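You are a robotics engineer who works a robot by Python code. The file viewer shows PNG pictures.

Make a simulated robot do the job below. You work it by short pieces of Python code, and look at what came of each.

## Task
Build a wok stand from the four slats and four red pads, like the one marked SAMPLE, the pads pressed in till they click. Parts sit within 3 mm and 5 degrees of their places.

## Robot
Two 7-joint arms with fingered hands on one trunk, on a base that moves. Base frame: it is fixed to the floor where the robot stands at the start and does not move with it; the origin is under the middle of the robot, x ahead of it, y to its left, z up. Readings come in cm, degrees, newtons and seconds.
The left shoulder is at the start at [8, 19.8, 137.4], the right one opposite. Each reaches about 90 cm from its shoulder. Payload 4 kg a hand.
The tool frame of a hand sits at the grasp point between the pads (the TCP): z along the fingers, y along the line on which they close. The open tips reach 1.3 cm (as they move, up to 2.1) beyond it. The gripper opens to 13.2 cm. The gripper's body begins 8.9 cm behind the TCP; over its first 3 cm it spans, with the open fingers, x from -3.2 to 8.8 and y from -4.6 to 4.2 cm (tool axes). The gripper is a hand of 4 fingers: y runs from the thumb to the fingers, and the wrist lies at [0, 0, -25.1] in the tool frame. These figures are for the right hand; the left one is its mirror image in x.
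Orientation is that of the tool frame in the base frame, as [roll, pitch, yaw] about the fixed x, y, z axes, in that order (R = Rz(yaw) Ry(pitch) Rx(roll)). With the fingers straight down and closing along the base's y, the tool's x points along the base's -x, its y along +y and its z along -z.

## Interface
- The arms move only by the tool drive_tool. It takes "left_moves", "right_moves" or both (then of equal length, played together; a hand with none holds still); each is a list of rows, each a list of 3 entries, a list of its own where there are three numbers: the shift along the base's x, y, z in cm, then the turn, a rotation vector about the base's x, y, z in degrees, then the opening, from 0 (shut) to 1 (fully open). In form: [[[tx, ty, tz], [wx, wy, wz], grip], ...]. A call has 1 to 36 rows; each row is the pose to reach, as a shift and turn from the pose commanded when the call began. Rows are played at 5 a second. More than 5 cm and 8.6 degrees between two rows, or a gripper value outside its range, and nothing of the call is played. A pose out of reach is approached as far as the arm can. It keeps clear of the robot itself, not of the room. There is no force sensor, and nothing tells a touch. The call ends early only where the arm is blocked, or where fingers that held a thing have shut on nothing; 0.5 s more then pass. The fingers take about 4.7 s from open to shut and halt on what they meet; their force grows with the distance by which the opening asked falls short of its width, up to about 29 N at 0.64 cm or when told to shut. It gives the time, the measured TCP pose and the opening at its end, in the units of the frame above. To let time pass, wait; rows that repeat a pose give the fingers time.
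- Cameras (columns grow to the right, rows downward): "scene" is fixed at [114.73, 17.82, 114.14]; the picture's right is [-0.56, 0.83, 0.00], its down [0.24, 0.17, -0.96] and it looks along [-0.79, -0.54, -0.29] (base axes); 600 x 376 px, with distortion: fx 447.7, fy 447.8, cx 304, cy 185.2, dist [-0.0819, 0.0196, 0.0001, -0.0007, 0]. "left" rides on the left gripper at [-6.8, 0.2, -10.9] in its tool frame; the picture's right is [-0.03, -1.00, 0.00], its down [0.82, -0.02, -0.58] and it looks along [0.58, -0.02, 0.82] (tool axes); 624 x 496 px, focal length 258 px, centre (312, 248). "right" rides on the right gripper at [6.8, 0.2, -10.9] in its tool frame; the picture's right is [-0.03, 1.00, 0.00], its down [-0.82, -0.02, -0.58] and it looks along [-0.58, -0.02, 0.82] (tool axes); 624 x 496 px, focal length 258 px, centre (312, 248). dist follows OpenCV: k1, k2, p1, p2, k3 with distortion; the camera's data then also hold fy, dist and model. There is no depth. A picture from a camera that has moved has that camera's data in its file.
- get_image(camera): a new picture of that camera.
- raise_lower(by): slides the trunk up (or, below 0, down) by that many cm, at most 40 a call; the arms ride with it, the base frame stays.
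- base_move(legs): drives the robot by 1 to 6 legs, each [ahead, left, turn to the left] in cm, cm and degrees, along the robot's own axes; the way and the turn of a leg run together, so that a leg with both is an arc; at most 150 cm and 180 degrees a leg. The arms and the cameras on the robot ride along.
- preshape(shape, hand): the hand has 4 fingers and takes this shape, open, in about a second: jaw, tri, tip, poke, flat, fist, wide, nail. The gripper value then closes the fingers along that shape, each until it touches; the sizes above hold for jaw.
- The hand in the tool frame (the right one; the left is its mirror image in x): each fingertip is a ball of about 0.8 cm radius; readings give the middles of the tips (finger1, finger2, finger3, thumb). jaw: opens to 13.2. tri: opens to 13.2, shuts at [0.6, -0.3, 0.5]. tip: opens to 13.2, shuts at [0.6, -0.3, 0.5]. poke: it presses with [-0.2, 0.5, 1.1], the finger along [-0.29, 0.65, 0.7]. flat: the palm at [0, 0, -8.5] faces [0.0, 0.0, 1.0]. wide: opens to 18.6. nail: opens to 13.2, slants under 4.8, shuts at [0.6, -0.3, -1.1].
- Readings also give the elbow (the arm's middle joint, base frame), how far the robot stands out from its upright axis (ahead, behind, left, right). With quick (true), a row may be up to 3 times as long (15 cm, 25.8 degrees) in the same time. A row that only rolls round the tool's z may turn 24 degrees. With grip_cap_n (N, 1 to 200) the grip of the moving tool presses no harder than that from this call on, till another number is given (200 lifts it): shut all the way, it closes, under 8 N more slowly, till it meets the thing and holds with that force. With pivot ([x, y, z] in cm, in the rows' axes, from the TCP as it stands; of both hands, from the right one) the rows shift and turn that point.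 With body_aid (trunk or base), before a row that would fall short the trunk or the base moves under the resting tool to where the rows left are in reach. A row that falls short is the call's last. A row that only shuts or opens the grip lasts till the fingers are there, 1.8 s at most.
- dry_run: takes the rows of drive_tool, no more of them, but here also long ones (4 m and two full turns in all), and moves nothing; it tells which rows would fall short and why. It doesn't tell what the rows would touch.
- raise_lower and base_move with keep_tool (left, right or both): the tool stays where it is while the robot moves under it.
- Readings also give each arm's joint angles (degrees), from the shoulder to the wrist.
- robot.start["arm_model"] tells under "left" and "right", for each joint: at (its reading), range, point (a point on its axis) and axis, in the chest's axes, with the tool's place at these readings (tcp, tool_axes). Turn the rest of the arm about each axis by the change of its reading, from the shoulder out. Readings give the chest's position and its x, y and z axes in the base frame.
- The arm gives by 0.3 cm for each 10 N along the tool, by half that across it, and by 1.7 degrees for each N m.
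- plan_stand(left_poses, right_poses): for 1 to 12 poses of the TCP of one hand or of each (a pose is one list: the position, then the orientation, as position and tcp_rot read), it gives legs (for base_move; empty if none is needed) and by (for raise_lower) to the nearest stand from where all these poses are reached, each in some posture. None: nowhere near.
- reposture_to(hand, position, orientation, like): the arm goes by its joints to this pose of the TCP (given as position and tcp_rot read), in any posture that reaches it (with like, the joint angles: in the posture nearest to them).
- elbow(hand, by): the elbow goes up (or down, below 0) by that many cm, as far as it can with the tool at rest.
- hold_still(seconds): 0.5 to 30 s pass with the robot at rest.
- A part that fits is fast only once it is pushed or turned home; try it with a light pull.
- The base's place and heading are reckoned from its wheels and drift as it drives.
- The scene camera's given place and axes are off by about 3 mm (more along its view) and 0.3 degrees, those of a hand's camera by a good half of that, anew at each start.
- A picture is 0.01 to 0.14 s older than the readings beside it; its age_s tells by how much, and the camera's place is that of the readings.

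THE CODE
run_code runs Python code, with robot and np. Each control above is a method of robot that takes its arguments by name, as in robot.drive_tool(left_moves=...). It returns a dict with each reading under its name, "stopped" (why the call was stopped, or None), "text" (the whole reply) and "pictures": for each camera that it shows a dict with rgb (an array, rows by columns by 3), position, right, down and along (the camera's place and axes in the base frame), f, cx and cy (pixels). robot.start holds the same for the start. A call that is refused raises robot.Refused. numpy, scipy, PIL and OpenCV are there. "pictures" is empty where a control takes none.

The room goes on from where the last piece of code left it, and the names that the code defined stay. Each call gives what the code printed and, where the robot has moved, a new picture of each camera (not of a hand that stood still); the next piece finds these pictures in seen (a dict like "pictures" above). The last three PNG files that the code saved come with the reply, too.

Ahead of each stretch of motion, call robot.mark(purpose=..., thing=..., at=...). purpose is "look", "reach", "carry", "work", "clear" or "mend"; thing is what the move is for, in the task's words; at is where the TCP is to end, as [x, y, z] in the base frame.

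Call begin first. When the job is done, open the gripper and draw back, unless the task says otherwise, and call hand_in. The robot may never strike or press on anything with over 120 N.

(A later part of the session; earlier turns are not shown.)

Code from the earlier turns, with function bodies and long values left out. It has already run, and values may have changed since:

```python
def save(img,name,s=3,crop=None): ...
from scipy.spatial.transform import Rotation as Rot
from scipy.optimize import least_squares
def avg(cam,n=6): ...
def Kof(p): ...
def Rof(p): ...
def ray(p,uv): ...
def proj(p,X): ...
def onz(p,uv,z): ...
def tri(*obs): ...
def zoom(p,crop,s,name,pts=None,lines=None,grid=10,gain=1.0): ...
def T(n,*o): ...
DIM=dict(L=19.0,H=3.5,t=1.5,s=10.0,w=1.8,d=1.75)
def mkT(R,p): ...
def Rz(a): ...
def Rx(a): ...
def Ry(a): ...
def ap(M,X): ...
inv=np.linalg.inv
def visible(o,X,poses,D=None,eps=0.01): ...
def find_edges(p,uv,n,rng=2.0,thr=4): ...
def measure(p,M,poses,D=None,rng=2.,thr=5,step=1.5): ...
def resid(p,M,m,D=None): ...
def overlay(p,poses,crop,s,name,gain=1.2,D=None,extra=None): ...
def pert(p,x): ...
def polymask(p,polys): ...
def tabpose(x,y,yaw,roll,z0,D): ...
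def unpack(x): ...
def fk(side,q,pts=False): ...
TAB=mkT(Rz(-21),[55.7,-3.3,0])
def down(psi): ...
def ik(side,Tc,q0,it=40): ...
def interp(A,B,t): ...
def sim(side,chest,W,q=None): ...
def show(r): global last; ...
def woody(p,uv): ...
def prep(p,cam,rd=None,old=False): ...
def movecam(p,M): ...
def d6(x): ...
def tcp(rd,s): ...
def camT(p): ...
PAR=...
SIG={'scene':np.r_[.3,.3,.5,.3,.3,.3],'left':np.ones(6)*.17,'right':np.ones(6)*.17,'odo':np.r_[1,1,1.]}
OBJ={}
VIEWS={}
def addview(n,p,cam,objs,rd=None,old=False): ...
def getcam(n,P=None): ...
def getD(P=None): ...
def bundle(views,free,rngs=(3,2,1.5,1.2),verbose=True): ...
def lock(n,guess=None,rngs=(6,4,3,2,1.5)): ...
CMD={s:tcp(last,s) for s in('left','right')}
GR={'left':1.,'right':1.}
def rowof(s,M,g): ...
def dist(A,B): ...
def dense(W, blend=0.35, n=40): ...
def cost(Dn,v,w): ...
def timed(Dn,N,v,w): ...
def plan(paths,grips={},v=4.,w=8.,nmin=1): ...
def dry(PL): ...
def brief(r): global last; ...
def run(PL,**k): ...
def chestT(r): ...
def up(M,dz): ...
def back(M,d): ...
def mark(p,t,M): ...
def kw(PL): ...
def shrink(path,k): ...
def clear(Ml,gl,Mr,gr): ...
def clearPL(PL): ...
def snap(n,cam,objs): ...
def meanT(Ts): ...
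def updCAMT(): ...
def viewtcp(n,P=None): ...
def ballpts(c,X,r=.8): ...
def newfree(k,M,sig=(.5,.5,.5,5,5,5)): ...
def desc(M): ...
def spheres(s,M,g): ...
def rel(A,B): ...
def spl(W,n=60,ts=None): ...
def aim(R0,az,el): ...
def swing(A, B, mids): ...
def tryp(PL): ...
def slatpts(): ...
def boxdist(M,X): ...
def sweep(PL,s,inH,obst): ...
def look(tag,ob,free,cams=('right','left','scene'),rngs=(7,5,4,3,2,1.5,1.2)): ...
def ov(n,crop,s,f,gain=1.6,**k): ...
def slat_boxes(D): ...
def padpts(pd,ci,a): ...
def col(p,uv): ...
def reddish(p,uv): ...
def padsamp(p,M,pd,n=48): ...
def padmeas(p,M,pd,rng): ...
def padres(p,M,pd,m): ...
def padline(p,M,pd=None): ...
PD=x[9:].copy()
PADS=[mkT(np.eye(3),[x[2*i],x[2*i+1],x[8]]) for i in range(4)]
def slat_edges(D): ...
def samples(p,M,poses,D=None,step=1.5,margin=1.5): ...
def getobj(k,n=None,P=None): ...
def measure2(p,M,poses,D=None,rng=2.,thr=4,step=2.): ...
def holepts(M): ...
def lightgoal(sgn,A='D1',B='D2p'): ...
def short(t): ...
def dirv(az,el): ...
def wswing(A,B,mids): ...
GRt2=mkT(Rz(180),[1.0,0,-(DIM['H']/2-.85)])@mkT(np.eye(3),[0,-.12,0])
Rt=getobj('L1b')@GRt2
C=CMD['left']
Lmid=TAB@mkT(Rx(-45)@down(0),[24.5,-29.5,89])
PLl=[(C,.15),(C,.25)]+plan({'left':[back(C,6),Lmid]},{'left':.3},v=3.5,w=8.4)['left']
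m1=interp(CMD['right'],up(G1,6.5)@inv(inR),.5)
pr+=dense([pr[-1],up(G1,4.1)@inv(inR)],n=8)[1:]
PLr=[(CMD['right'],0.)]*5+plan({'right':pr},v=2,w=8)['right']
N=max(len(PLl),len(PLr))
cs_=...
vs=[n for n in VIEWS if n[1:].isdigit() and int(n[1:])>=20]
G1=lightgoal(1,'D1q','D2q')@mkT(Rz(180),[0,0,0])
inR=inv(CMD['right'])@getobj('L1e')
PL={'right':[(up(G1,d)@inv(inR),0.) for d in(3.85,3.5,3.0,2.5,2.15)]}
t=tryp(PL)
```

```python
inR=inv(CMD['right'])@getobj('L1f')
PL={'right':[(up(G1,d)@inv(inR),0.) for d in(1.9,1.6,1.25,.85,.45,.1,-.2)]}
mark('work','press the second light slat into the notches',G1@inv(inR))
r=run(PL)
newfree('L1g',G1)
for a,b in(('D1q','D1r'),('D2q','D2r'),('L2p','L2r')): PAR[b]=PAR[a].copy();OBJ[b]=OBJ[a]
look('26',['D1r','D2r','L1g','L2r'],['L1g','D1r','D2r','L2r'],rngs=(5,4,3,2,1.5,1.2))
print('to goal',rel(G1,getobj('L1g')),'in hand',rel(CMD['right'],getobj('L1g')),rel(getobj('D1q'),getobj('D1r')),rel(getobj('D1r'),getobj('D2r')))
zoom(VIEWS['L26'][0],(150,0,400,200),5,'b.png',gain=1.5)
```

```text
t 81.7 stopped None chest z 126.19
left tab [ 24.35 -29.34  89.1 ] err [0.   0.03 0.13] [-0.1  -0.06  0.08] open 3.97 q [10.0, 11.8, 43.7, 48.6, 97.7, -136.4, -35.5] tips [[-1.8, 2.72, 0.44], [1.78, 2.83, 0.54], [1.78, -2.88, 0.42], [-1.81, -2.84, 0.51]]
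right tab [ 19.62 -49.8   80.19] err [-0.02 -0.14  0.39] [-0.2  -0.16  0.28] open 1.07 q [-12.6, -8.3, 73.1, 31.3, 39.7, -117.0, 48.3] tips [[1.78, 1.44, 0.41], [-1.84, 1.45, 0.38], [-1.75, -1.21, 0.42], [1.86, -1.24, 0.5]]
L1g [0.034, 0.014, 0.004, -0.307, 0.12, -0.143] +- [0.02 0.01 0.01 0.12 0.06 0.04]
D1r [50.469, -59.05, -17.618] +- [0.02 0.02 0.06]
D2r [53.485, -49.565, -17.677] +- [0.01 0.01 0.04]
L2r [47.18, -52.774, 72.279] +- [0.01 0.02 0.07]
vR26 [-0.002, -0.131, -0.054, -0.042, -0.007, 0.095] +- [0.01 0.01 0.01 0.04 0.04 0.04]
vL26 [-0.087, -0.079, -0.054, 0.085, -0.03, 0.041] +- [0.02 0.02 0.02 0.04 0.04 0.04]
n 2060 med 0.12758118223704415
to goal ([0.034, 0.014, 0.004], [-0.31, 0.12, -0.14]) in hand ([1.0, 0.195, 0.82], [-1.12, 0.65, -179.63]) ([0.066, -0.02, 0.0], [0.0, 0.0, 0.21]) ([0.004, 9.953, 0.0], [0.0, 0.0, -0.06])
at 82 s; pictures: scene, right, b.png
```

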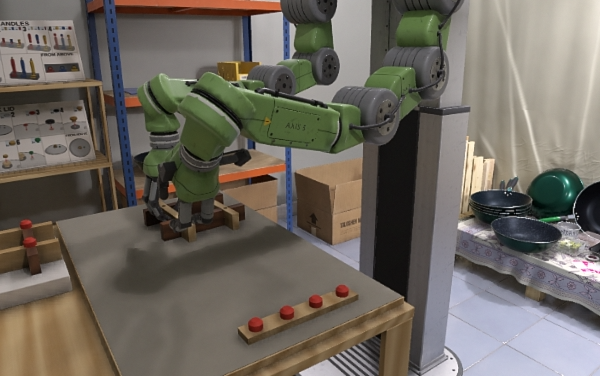

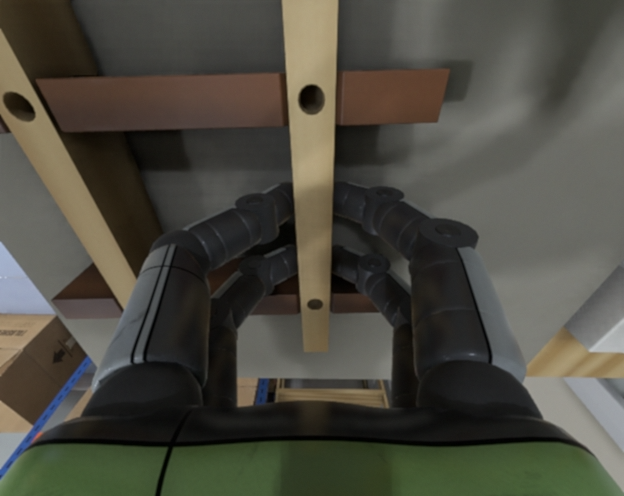

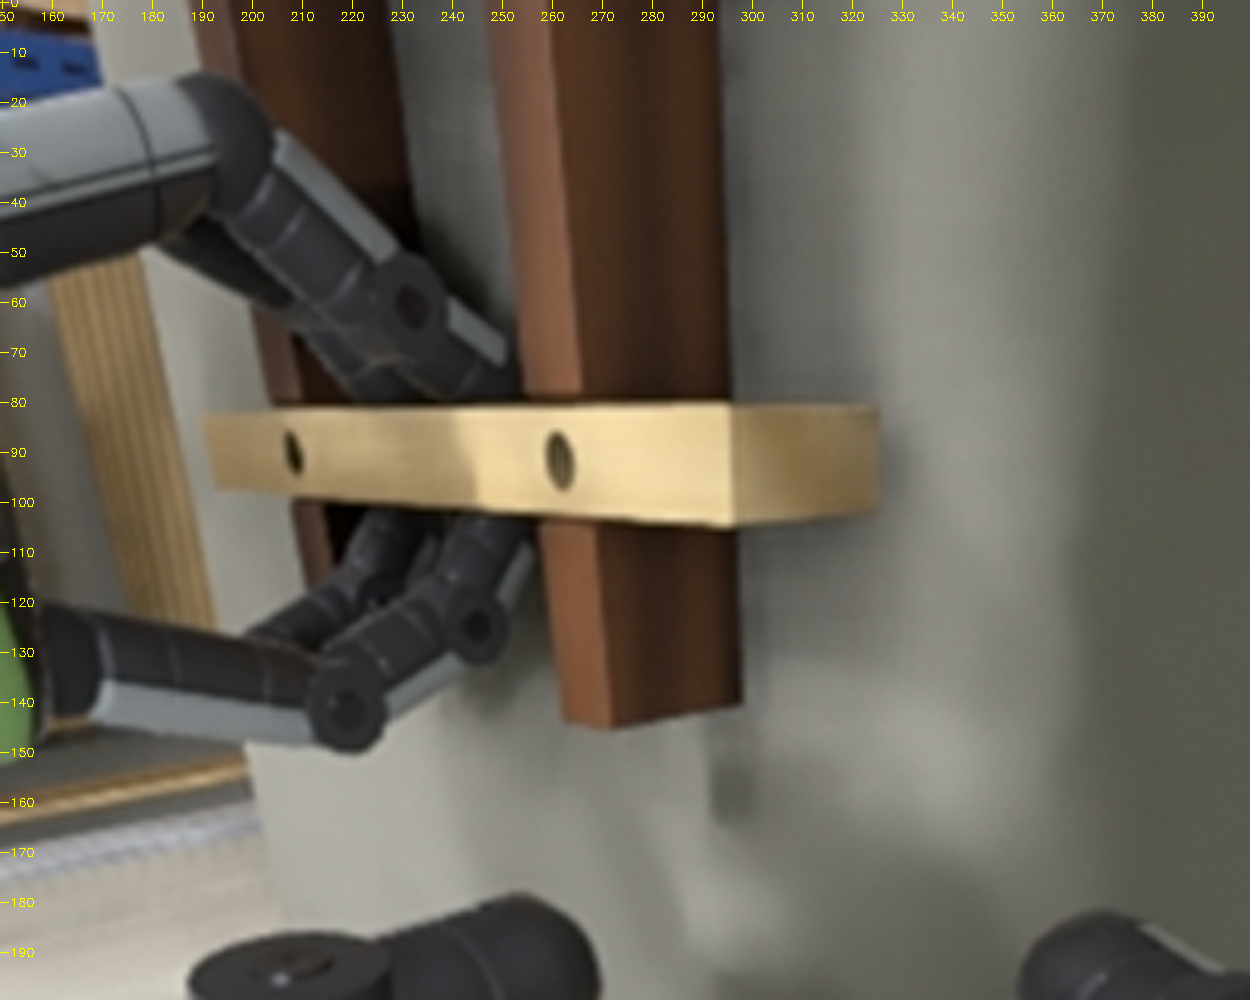

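```python
Gp=mkT(TAB[:3,:3]@down(-15),PADS[0][:3,3]+[0,0,1.5])
mark('reach','the first red pad',Gp)
r=robot.preshape(shape='tri',hand='left');GR['left']=1.;brief(r)
```

```text
t 82.6 stopped None chest z 126.19
left tab [ 24.38 -29.34  89.09] err [0.06 0.05 0.09] [-0.04 -0.01  0.04] open 12.33 q [10.0, 11.8, 43.6, 48.6, 97.7, -136.4, -35.5] tips [[-1.86, 7.33, 0.56], [1.83, 7.29, 0.6], [1.79, -7.28, 0.62], [-1.89, -7.28, 0.67]]
right tab [ 19.64 -49.8   80.18] err [ 0.02 -0.13  0.2 ] [-0.02  0.34  0.09] open 1.07 q [-12.6, -8.3, 73.0, 31.3, 39.7, -117.0, 48.3] tips [[1.78, 1.44, 0.41], [-1.84, 1.45, 0.38], [-1.75, -1.21, 0.42], [1.86, -1.24, 0.5]]
at 83 s; pictures: scene, left
```

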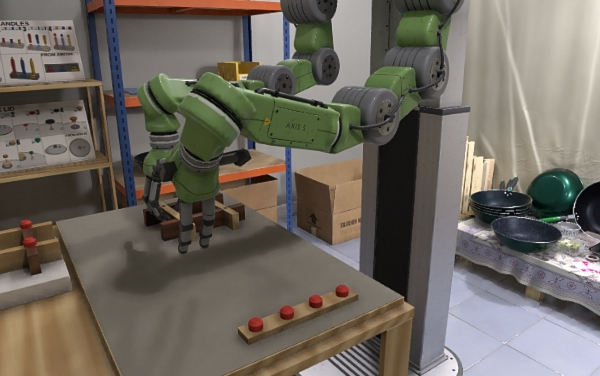

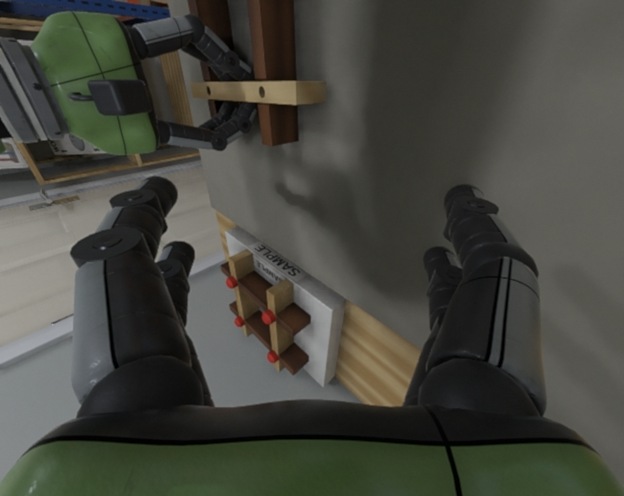

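```python
Gp=mkT(TAB[:3,:3]@down(-15),PADS[0][:3,3]+[0,0,1.5])@mkT(np.eye(3),[.6,.3,0])
Rw=TAB@mkT(Rx(65)@down(90),[15,-64,85.5])
C=CMD['right'];GR['right']=.27
m1=interp(up(C,4),Rw,.5);m1[2,3]=87
pr=dense([C,up(C,4)],n=6)[:-1]+spl([up(C,4),m1,Rw])
PLr=[(up(C,.1),.15),(up(C,.2),.24)]+plan({'right':pr},{'right':.45},v=2.2,w=7)['right']
PLl=plan({'left':[up(Gp,3.5)]},{'left':.28},v=3,w=7,nmin=len(PLr))['left']
N=max(len(PLl),len(PLr));PL={'left':PLl+[PLl[-1]]*(N-len(PLl)),'right':PLr+[PLr[-1]]*(N-len(PLr))}
c=clearPL(PL);t=tryp(PL);print(t)
ST=['D1r','D2r','L1g','L2r']
def standclear(s,L): return np.round([min(float((boxdist(getobj(k),spheres(s,*x)[0])-spheres(s,*x)[1]).min()) for k in ST) for x in L],1)
sc=standclear('right',PL['right']);print(sc)
if t=='every row is in reach' and c>3 and sc[4:].min()>1.2:
    r=run(PL)
    M=getobj('L1g');PAR['L1r']=np.array([M[0,3],M[1,3],np.degrees(np.arctan2(M[1,0],M[0,0]))]);OBJ['L1r']=('tab',180);ST=['D1r','D2r','L1r','L2r']
    look('27',ST,ST,cams=('right','scene'),rngs=(5,4,3,2,1.5,1.2))
    snap('L27','left',ST)
```

```text
clear [ 5.9  6.9  8.4 10.3 13.  17.9 22.5 27.  30.7 33.7 36.5 39.4 42.4 45.4
 47.9 49.3 49.7]
every row is in reach
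[-0.1  0.4  0.5  0.7  1.9  2.3  2.8  3.4  3.7  3.8  3.9  4.   4.3  4.7
  5.2  5.4  5.4]
t 86.5 stopped None chest z 126.24
left tab [24.14 -5.8  83.5 ] err [-0.07  0.02  0.07] [-0.38  0.15 -0.1 ] open 3.58 q [16.9, 22.8, 22.9, 64.5, 56.3, -142.5, -66.1] tips [[-1.78, 2.42, 0.44], [1.81, 2.49, 0.51], [1.86, -2.6, 0.49], [-1.81, -2.36, 0.58]]
right tab [ 15.07 -64.21  85.37] err [-0.01 -0.23 -0.13] [0.17 0.16 0.05] open 5.92 q [34.3, 9.1, 63.3, 1.3, 112.5, -146.1, 27.4] tips [[1.84, 3.69, 0.42], [-1.71, 3.69, 0.49], [-1.83, -3.72, 0.45], [1.88, -3.81, 0.54]]
D1r [50.436, -59.029, -17.518] +- [0.01 0.02 0.09]
D2r [53.468, -49.515, -17.336] +- [0.02 0.02 0.12]
L1r [56.733, -55.778, -107.797] +- [0.01 0.02 0.05]
L2r [47.199, -52.738, 72.467] +- [0.01 0.02 0.07]
vR27 [0.044, -0.048, -0.074, -0.047, 0.054, 0.065] +- [0.02 0.02 0.02 0.03 0.04 0.05]
n 990 med 0.12375369785557111
at 86 s; pictures: scene, right, left
```

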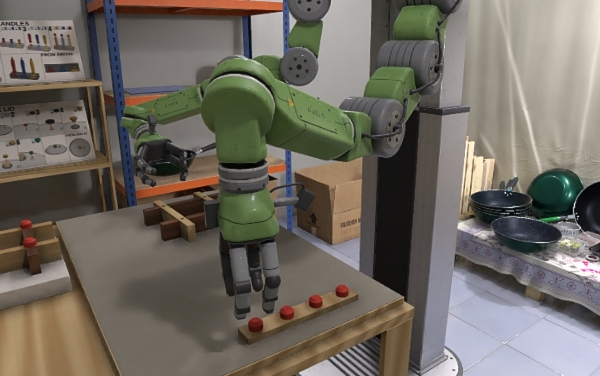

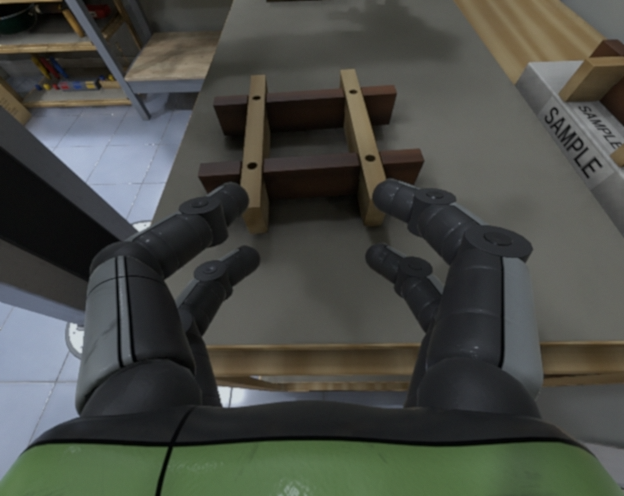

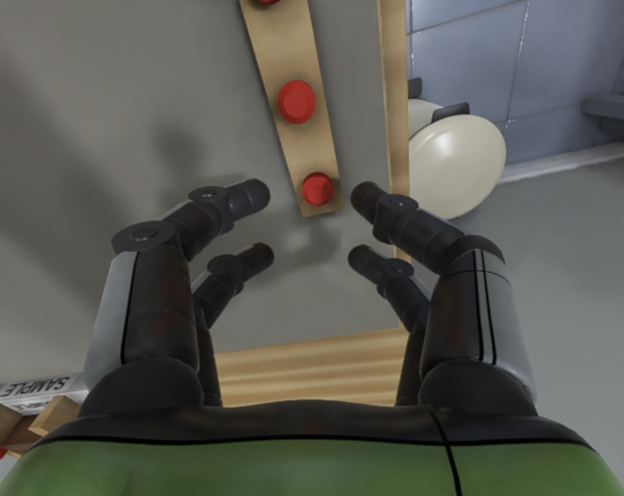

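```python
def padview(n,idx,rngs=(7,5,3,2,1.5,1.2)):
    # correct a hand view by the pads in the holder
    k='v'+n
    for rng in rngs:
        c=getcam(n);ms=[(i,padmeas(c,PADS[i],PD,rng)) for i in idx];ms=[m for m in ms if m[1]]
        def f(x):
            P=dict(PAR);P[k]=x;c=getcam(n,P)
            return np.concatenate([padres(c,PADS[i],PD,m) for i,m in ms]+[x/SIG[k]])
        r=least_squares(f,PAR[k],loss='soft_l1');PAR[k]=r.x
    print(n,r.x,'med',np.median(np.abs(r.fun))*.3/.6,len(r.fun))
padview('L27',[0,1,2]);CMD['left']=viewtcp('L27')
print(rel(CMD['left'],PADS[0]))
c=getcam('L27')
overlay(c,[],(200,60,420,290),5,'a.png',gain=1.5,extra=np.vstack([padline(c,M) for M in PADS[:2]]+[ballpts(c,ap(CMD['left'],[[-1.8,2.45,.5],[-1.8,-2.45,.5],[1.8,2.45,.5],[1.8,-2.45,.5]]))]))
```

```text
L27 [-0.07 -0.11  0.05  0.04 -0.16  0.02] med 0.11435666071903962 232
([-0.508, -0.452, 4.96], [-179.65, 0.33, -36.25])
at 86 s; pictures: a.png
```

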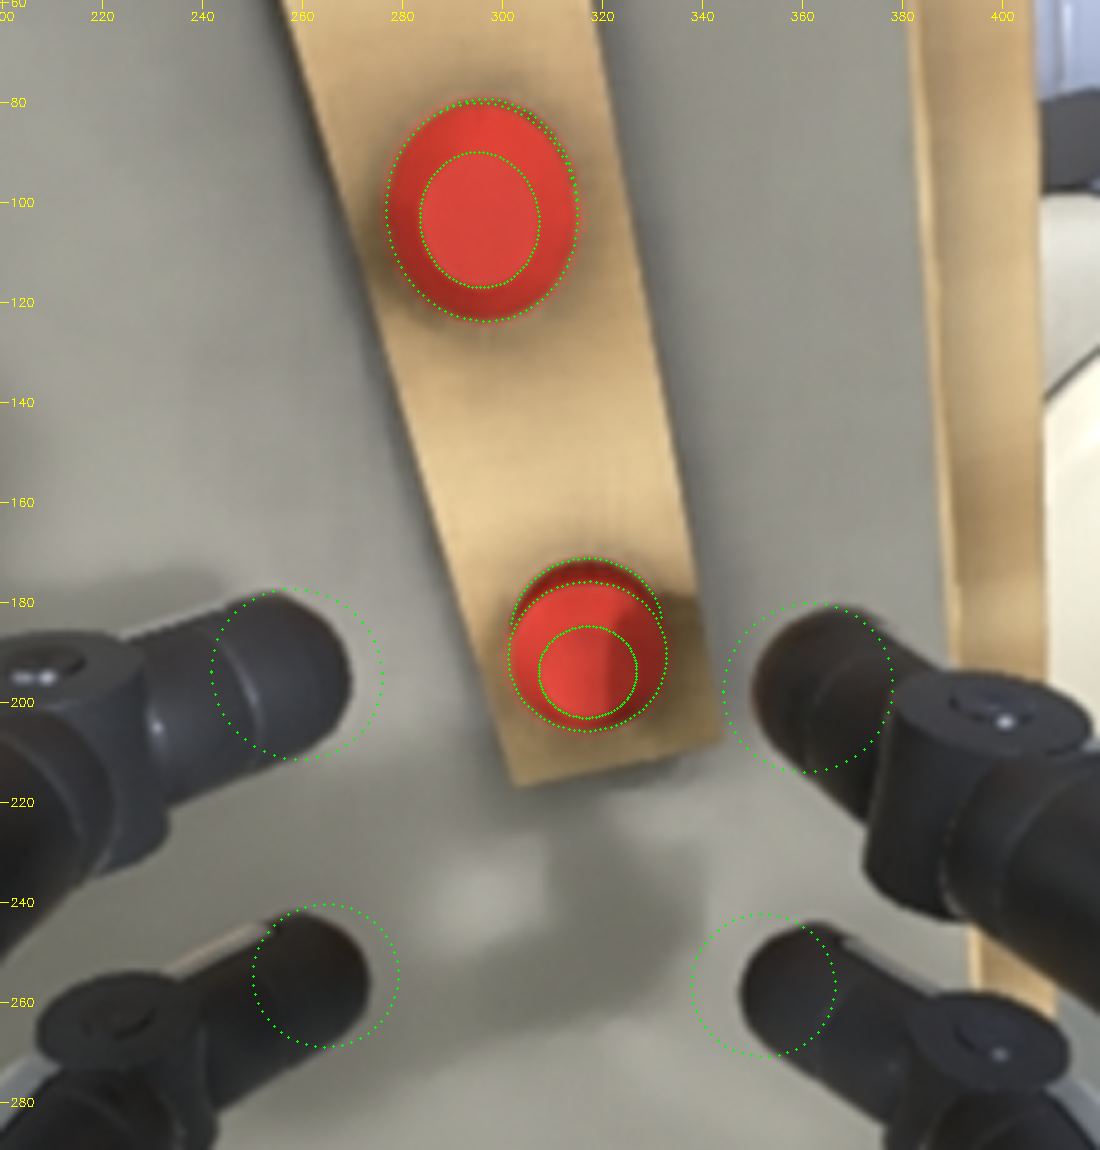

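```python
r=robot.get_image(camera='left');print(r['text'])
ov('S27',(200,200,340,345),8,'a.png',1.6,extra=ballpts(getcam('S27'),ap(CMD['left'],[[-1.8,2.75,.5],[-1.8,-2.75,.5],[1.8,2.75,.5],[1.8,-3,.5]])))
```

```text
taken
at 86 s; pictures: a.png
```

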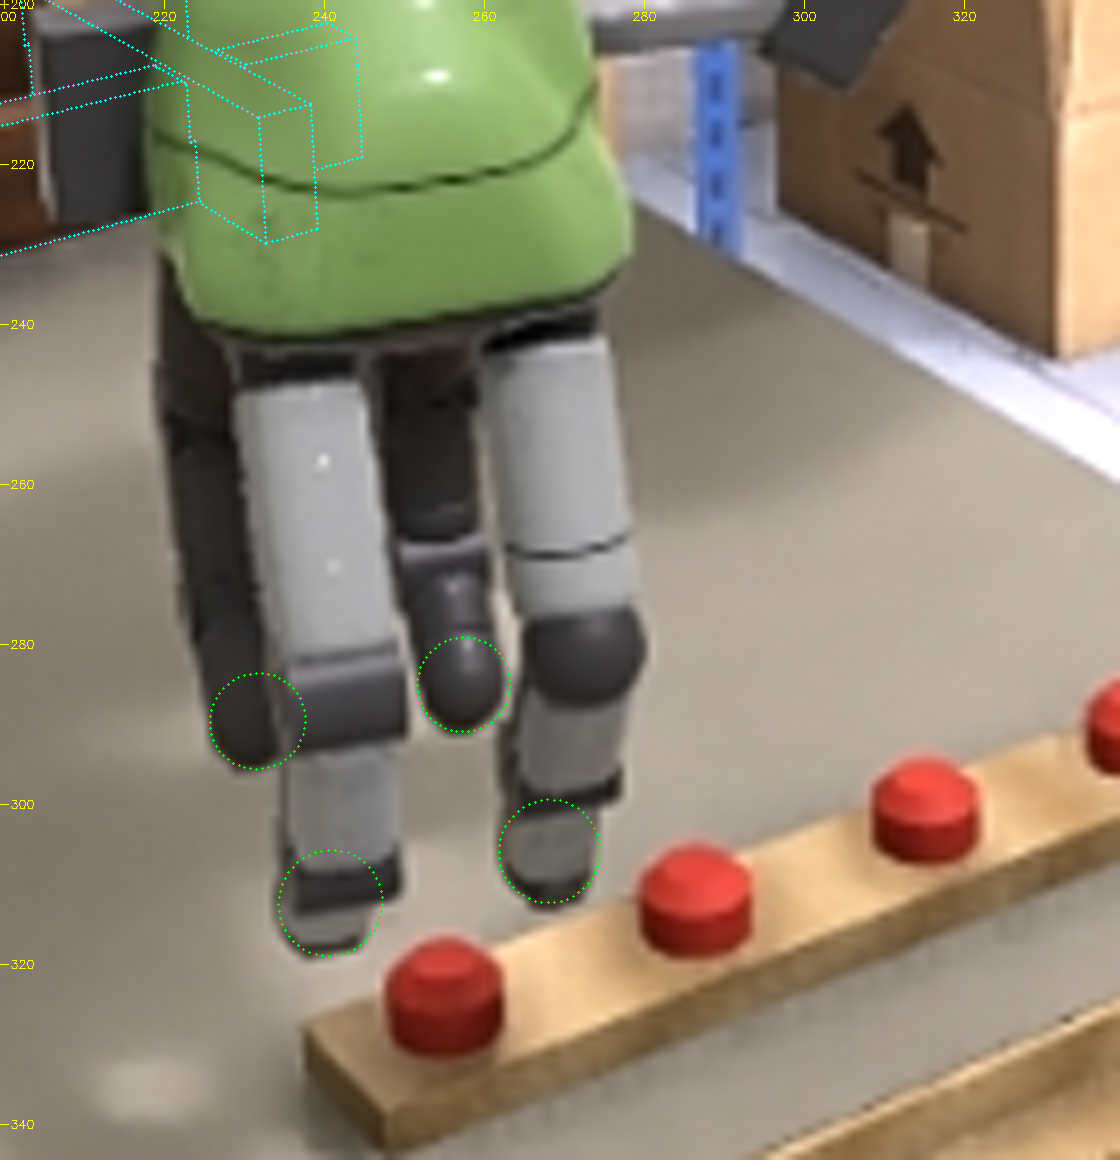

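```python
def padgrasp(i,psi=-15,h=1.44): return mkT(TAB[:3,:3]@down(psi),PADS[i][:3,3]+[0,0,h])@mkT(np.eye(3),[1.8,0,0])
Gp=padgrasp(0)
PL=plan({'left':[up(Gp,1.5),Gp]},{'left':.25},v=1.3);PL['left']+=[(Gp,0.)]
mark('reach','the first red pad',Gp)
r=run(PL,grip_cap_n=12)
snap('L28','left',ST);snap('S28','scene',ST)
padview('L28',[1,2]);CMD['left']=viewtcp('L28');print(rel(CMD['left'],PADS[0]))
c=getcam('L28')
overlay(c,[],(200,60,420,290),5,'a.png',gain=1.5,extra=np.vstack([padline(c,M) for M in PADS[:2]]))
zoom(VIEWS['S28'][0],(200,250,320,350),9,'b.png',gain=1.6)
```

```text
t 89.9 stopped None chest z 126.24
left tab [25.47 -5.74 80.03] err [0.04 0.06 0.16] [ 0.27 -0.32  0.3 ] open 1.03 q [16.2, 27.1, 15.4, 61.6, 47.0, -130.3, -73.7] tips [[-1.8, 1.44, 0.5], [1.77, 0.66, 0.48], [1.74, -0.51, 0.34], [-1.82, -1.65, 0.52]]
right tab [ 15.08 -64.21  85.35] err [-0.   -0.17  0.02] [0.04 0.15 0.11] open 5.92 q [34.3, 9.0, 63.4, 1.3, 112.4, -146.0, 27.4] tips [[1.84, 3.69, 0.42], [-1.71, 3.69, 0.49], [-1.83, -3.72, 0.45], [1.88, -3.81, 0.54]]
L28 [-0.23 -0.1  -0.01  0.03 -0.02 -0.01] med 0.09850080258447161 99
([-1.88, -0.025, 1.411], [179.78, -0.29, -35.75])
at 90 s; pictures: scene, left, a.png, b.png
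```

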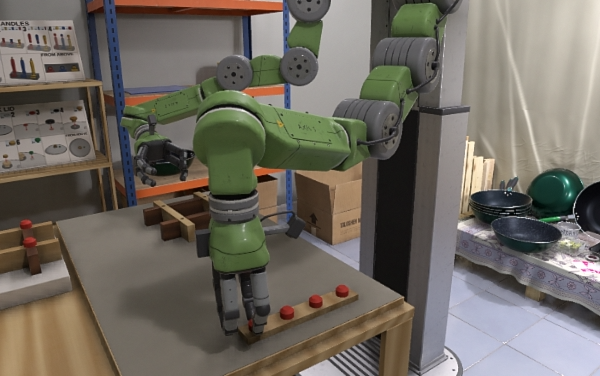

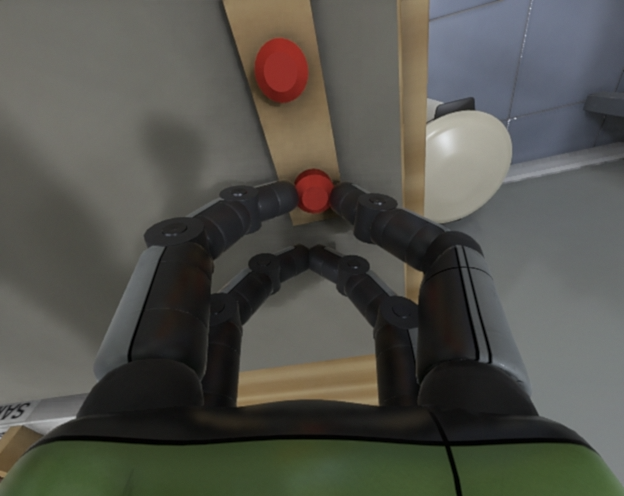

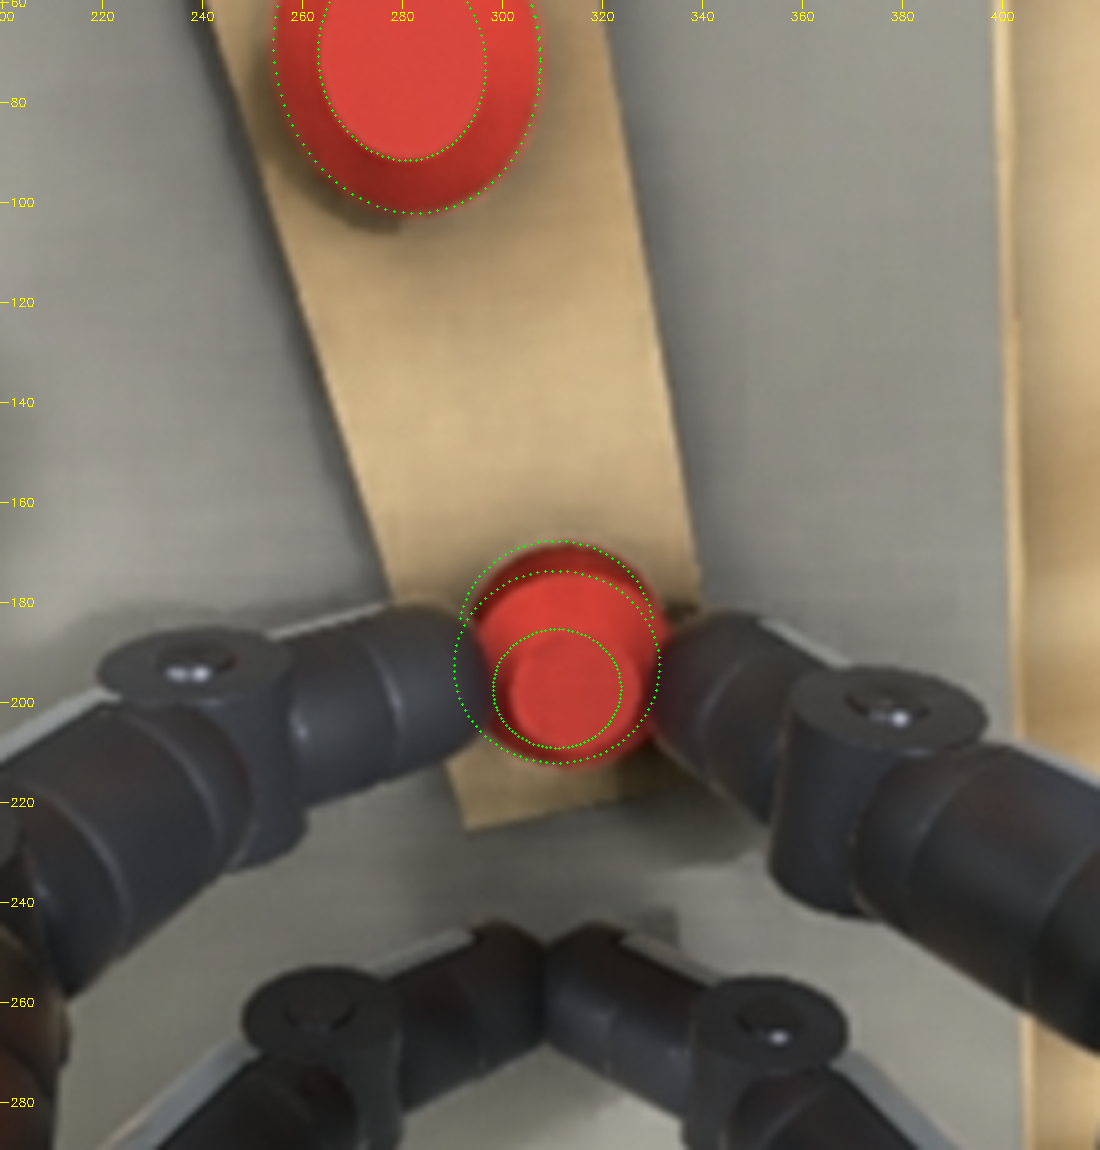

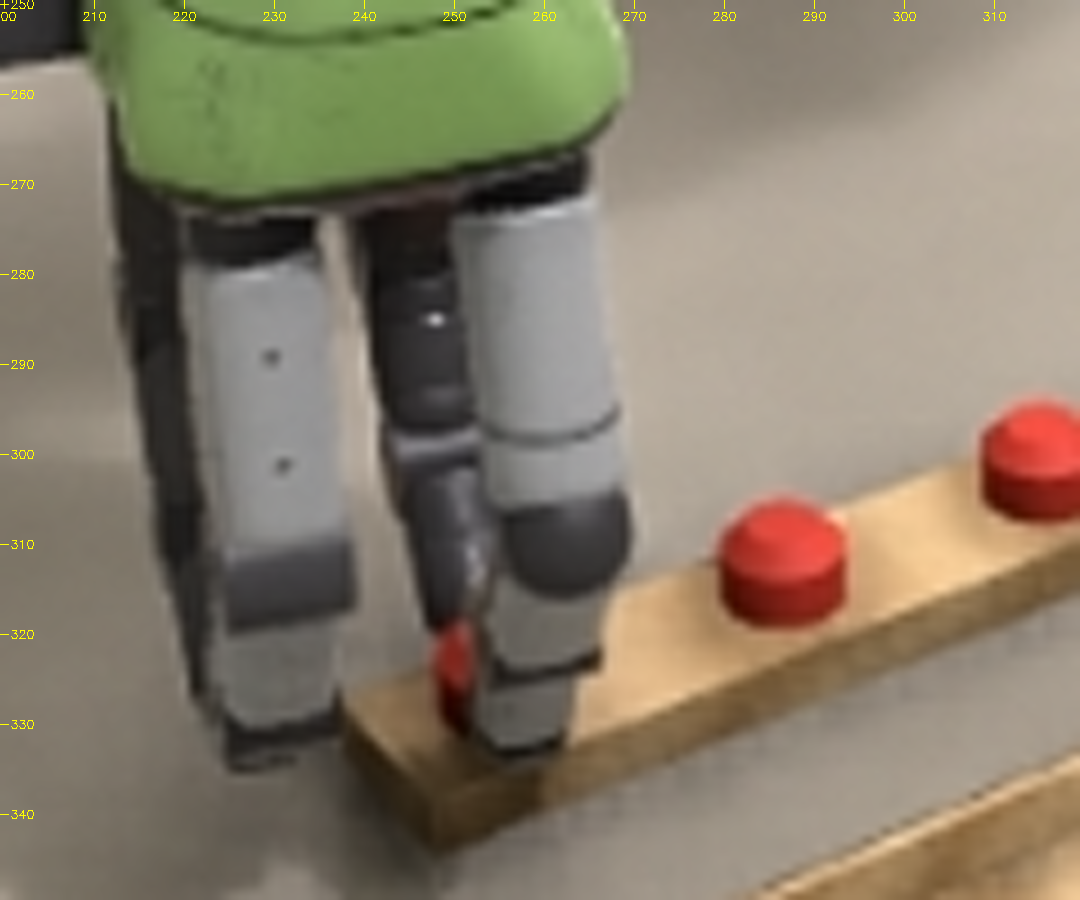

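```python
def holes():
    out={}
    for k,n in(('L2r','near'),('L1r','far')):
        P=[ap(getobj(k),[s*DIM['s']/2,0,-DIM['H']/2]) for s in(-1,1)];P.sort(key=lambda p:ap(inv(TAB),p)[1])
        out[n+' right'],out[n+' left']=P
    return out
HL=holes();print({k:ap(inv(TAB),v) for k,v in HL.items()})
robot.mark(purpose='carry',thing='the first red pad',at=[float(v) for v in HL['far right']+[0,0,1.4]])
C=CMD['left'];r=run({'left':[(up(C,d),0.) for d in(.5,1.2,2.2,3.6,5)]})
snap('L29','left',ST);snap('S29','scene',ST)
padview('L29',[1,2]);CMD['left']=viewtcp('L29')
def fitpad(views,M0,sig=(.3,.3,.3,6,6),rngs=(6,4,3,2,1.5,1.2)):
    x=np.zeros(5);cs=[getcam(n) for n in views];Mx=lambda x:M0@mkT(np.eye(3),[0,0,.84])@d6(np.r_[x,0])@mkT(np.eye(3),[0,0,-.84])
    for rng in rngs:
        ms=[(c,padmeas(c,Mx(x),PD,min(rng,2) if c['cam']=='scene' else rng)) for c in cs];ms=[m for m in ms if m[1]]
        r=least_squares(lambda x:np.concatenate([padres(c,Mx(x),PD,m) for c,m in ms]+[x/np.array(sig)]),x,loss='cauchy');x=r.x
    print('pad fit',x,'+-',np.sqrt(np.diag(np.linalg.pinv(r.jac.T@r.jac))),[len(m['a']) for c,m in ms])
    return Mx(x)
def upright(p): return mkT(TAB[:3,:3],p)
Pm=fitpad(['L29','S29'],upright(ap(CMD['left'],[-1.86,-.15,1.41])));print(desc(Pm),ap(inv(CMD['left']),Pm[:3,3]))
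c=getcam('L29')
overlay(c,[],(250,130,380,240),9,'a.png',gain=1.5,extra=padline(c,Pm))
c=getcam('S29');overlay(c,[],(215,260,305,345),12,'b.png',gain=1.6,extra=padline(c,Pm))
```

```text
{'near right': array([ 10.08, -54.17,  80.95]), 'near left': array([  9.48, -44.23,  80.95]), 'far right': array([ 20.05, -53.6 ,  80.95]), 'far left': array([ 19.49, -43.65,  80.95])}
t 91.3 stopped None chest z 126.24
left tab [25.52 -5.77 84.9 ] err [0.03 0.09 0.06] [ 0.06 -0.16  0.05] open 1.03 q [16.2, 25.2, 23.8, 61.8, 55.7, -142.6, -65.1] tips [[-1.8, 1.44, 0.5], [1.77, 0.66, 0.48], [1.74, -0.51, 0.34], [-1.82, -1.65, 0.52]]
right tab [ 15.07 -64.21  85.36] err [-0.01 -0.17  0.03] [0.04 0.15 0.21] open 5.92 q [34.3, 9.0, 63.4, 1.3, 112.4, -146.1, 27.4] tips [[1.84, 3.69, 0.42], [-1.71, 3.69, 0.49], [-1.83, -3.72, 0.45], [1.88, -3.81, 0.54]]
L29 [-0.2  -0.04 -0.07  0.06 -0.03 -0.02] med 0.09635570350552643 109
pad fit [-0.01  0.02  0.03 -4.76  0.41] +- [0.01 0.   0.02 0.6  0.54] [100, 27]
([23.732, -5.253, 83.436], [-4.76, 0.41, -0.02]) [-1.86 -0.1   1.38]
at 91 s; pictures: scene, left, a.png, b.png
```

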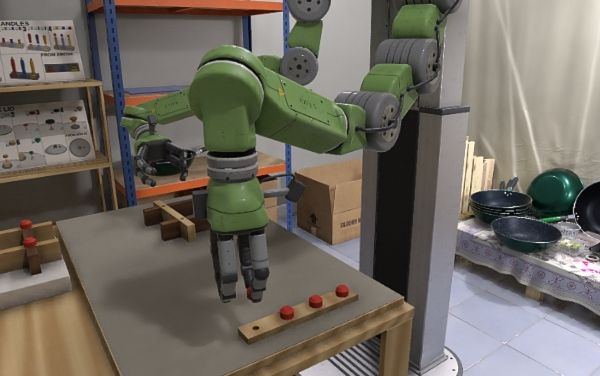

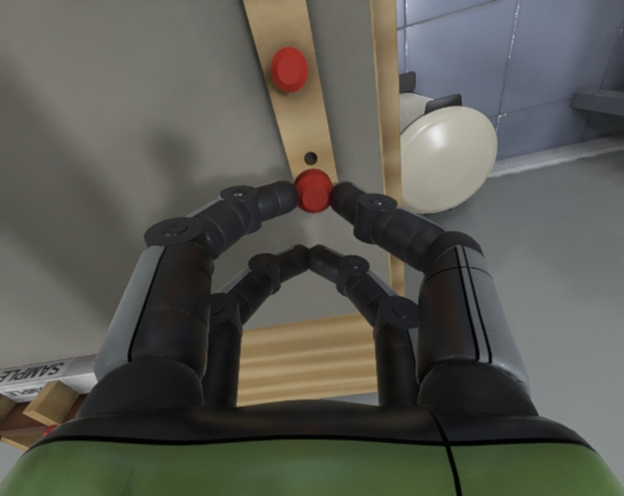

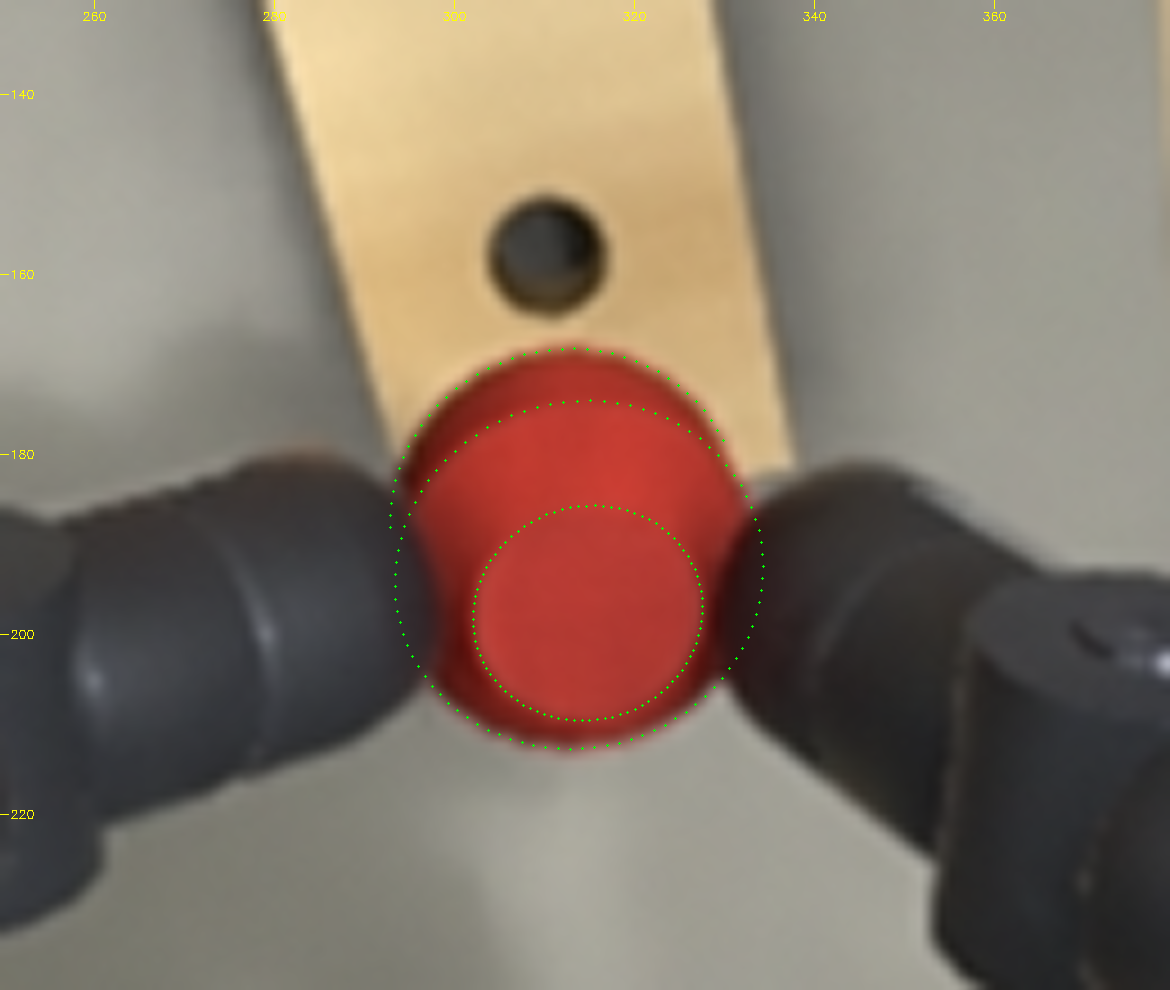

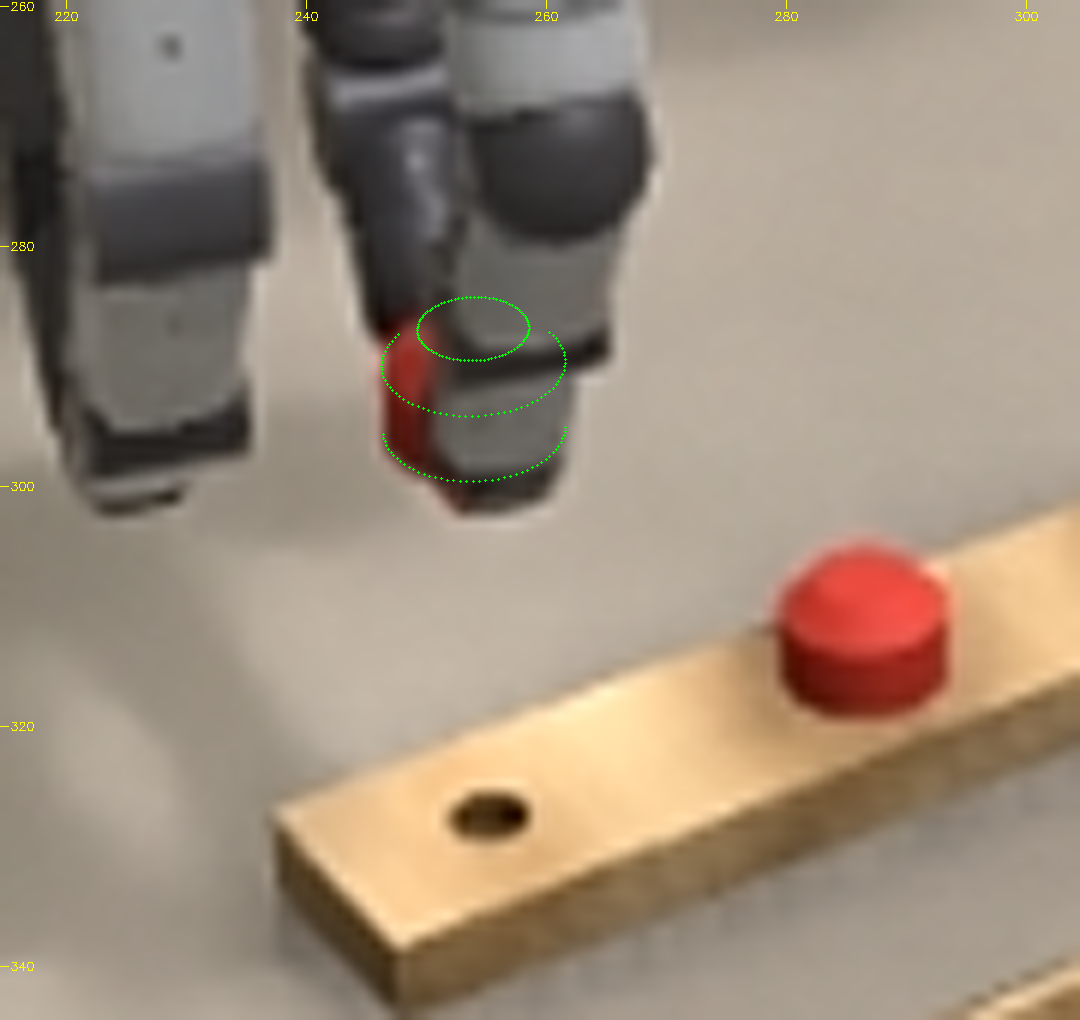

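```python
def padtool(inP,target,psi):
    # tool pose that holds the pad upright with its base centre at target
    R=TAB[:3,:3]@down(psi);z=R@inP[:3,2];cr=np.cross(z,[0,0,1.]);R=Rot.from_rotvec(cr).as_matrix()@R
    return mkT(R,target-R@inP[:3,3])
inP=inv(CMD['left'])@Pm;PSI=-78
H0=HL['far right']
PL=plan({'left':[padtool(inP,H0+[0,0,3.5],PSI),padtool(inP,H0+[0,0,1.7],PSI)]},v=4.2)
PL['left']=PL['left'][:-1]+[(interp(PL['left'][-2][0],PL['left'][-1][0],.6),0.),PL['left'][-1]]
print([np.round(desc(M@inP)[0],1).tolist() for M,g in PL['left']])
c=clearPL(PL);t=tryp({'left':PL['left']+[(padtool(inP,H0-[0,0,1.],PSI),0.)]});print(t)
if t=='every row is in reach' and c>2:
    r=run(PL)
    look('30',ST,[],rngs=(6,4,3,2,1.5,1.2))
    Pm=fitpad(['L30','R30','S30'],CMD['left']@inP);print(rel(upright(H0),Pm),rel(CMD['left'],Pm))
def padpics(tag,Pm,H,lines=True):
    for cam,f,w in(('L','a.png',60),('R','b.png',40),('S','c.png',30)):
        c=getcam(cam+tag);u=proj(c,H+[0,0,.8])[0].astype(int)
        ring=np.array([H+[.45*np.cos(a),.45*np.sin(a),0] for a in np.linspace(0,6.28,24)]);ax=ap(Pm,[[0,0,z] for z in(0,-.25,-.5,-.75,-1)])
        overlay(c,[],(u[0]-w,max(0,u[1]-w),u[0]+w,u[1]+w),420/w,f,gain=1.6,extra=np.vstack([padline(c,Pm),ring,ax]) if lines else None)
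padpics('30',Pm,H0)
```

```text
[[23.6, -6.5, 83.5], [23.3, -9.4, 83.5], [23.0, -13.2, 83.6], [22.7, -17.0, 83.7], [22.4, -20.8, 83.7], [22.1, -24.6, 83.8], [21.8, -28.4, 83.9], [21.5, -32.3, 84.0], [21.2, -36.1, 84.1], [20.9, -40.0, 84.2], [20.7, -43.9, 84.2], [20.4, -47.7, 84.3], [20.2, -51.7, 84.4], [20.0, -53.6, 83.7], [20.0, -53.6, 83.1], [20.0, -53.6, 82.7]]
clear [49.5 46.3 42.3 38.3 34.4 30.5 26.6 22.9 19.1 15.5 11.9  8.5  5.1  3.3
  3.3  3.3]
every row is in reach
t 95.4 stopped None chest z 126.03
left tab [ 20.18 -55.32  84.13] err [0.02 0.16 0.14] [ 0.07  0.44 -0.13] open 1.03 q [-39.7, 36.2, 14.7, 54.4, 42.1, -129.0, -83.2] tips [[-1.76, 1.27, 0.45], [1.77, 0.66, 0.48], [1.74, -0.51, 0.34], [-1.82, -1.65, 0.52]]
right tab [ 15.08 -64.21  85.24] err [-0.   -0.17 -0.09] [0.04 0.15 0.11] open 5.97 q [34.2, 8.7, 64.2, 1.1, 112.7, -146.2, 27.8] tips [[1.84, 3.69, 0.42], [-1.71, 3.69, 0.49], [-1.83, -3.72, 0.45], [1.88, -3.81, 0.54]]
vR30 [-0.001, -0.139, 0.02, 0.007, -0.091, -0.013] +- [0.01 0.01 0.01 0.03 0.03 0.02]
vL30 [-0.122, -0.116, 0.06, 0.077, -0.042, -0.105] +- [0.01 0.01 0.01 0.04 0.03 0.02]
n 2260 med 0.08663765962777466
pad fit [-0.01  0.01  0.03 -0.25  0.82] +- [0.   0.   0.01 0.52 0.44] [100, 75, 90]
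([0.05, 0.285, 1.698], [-0.72, 1.04, -63.37]) ([-1.889, -0.105, 1.345], [174.59, -1.44, -14.66])
at 95 s; pictures: scene, left, a.png, b.png, c.png
```

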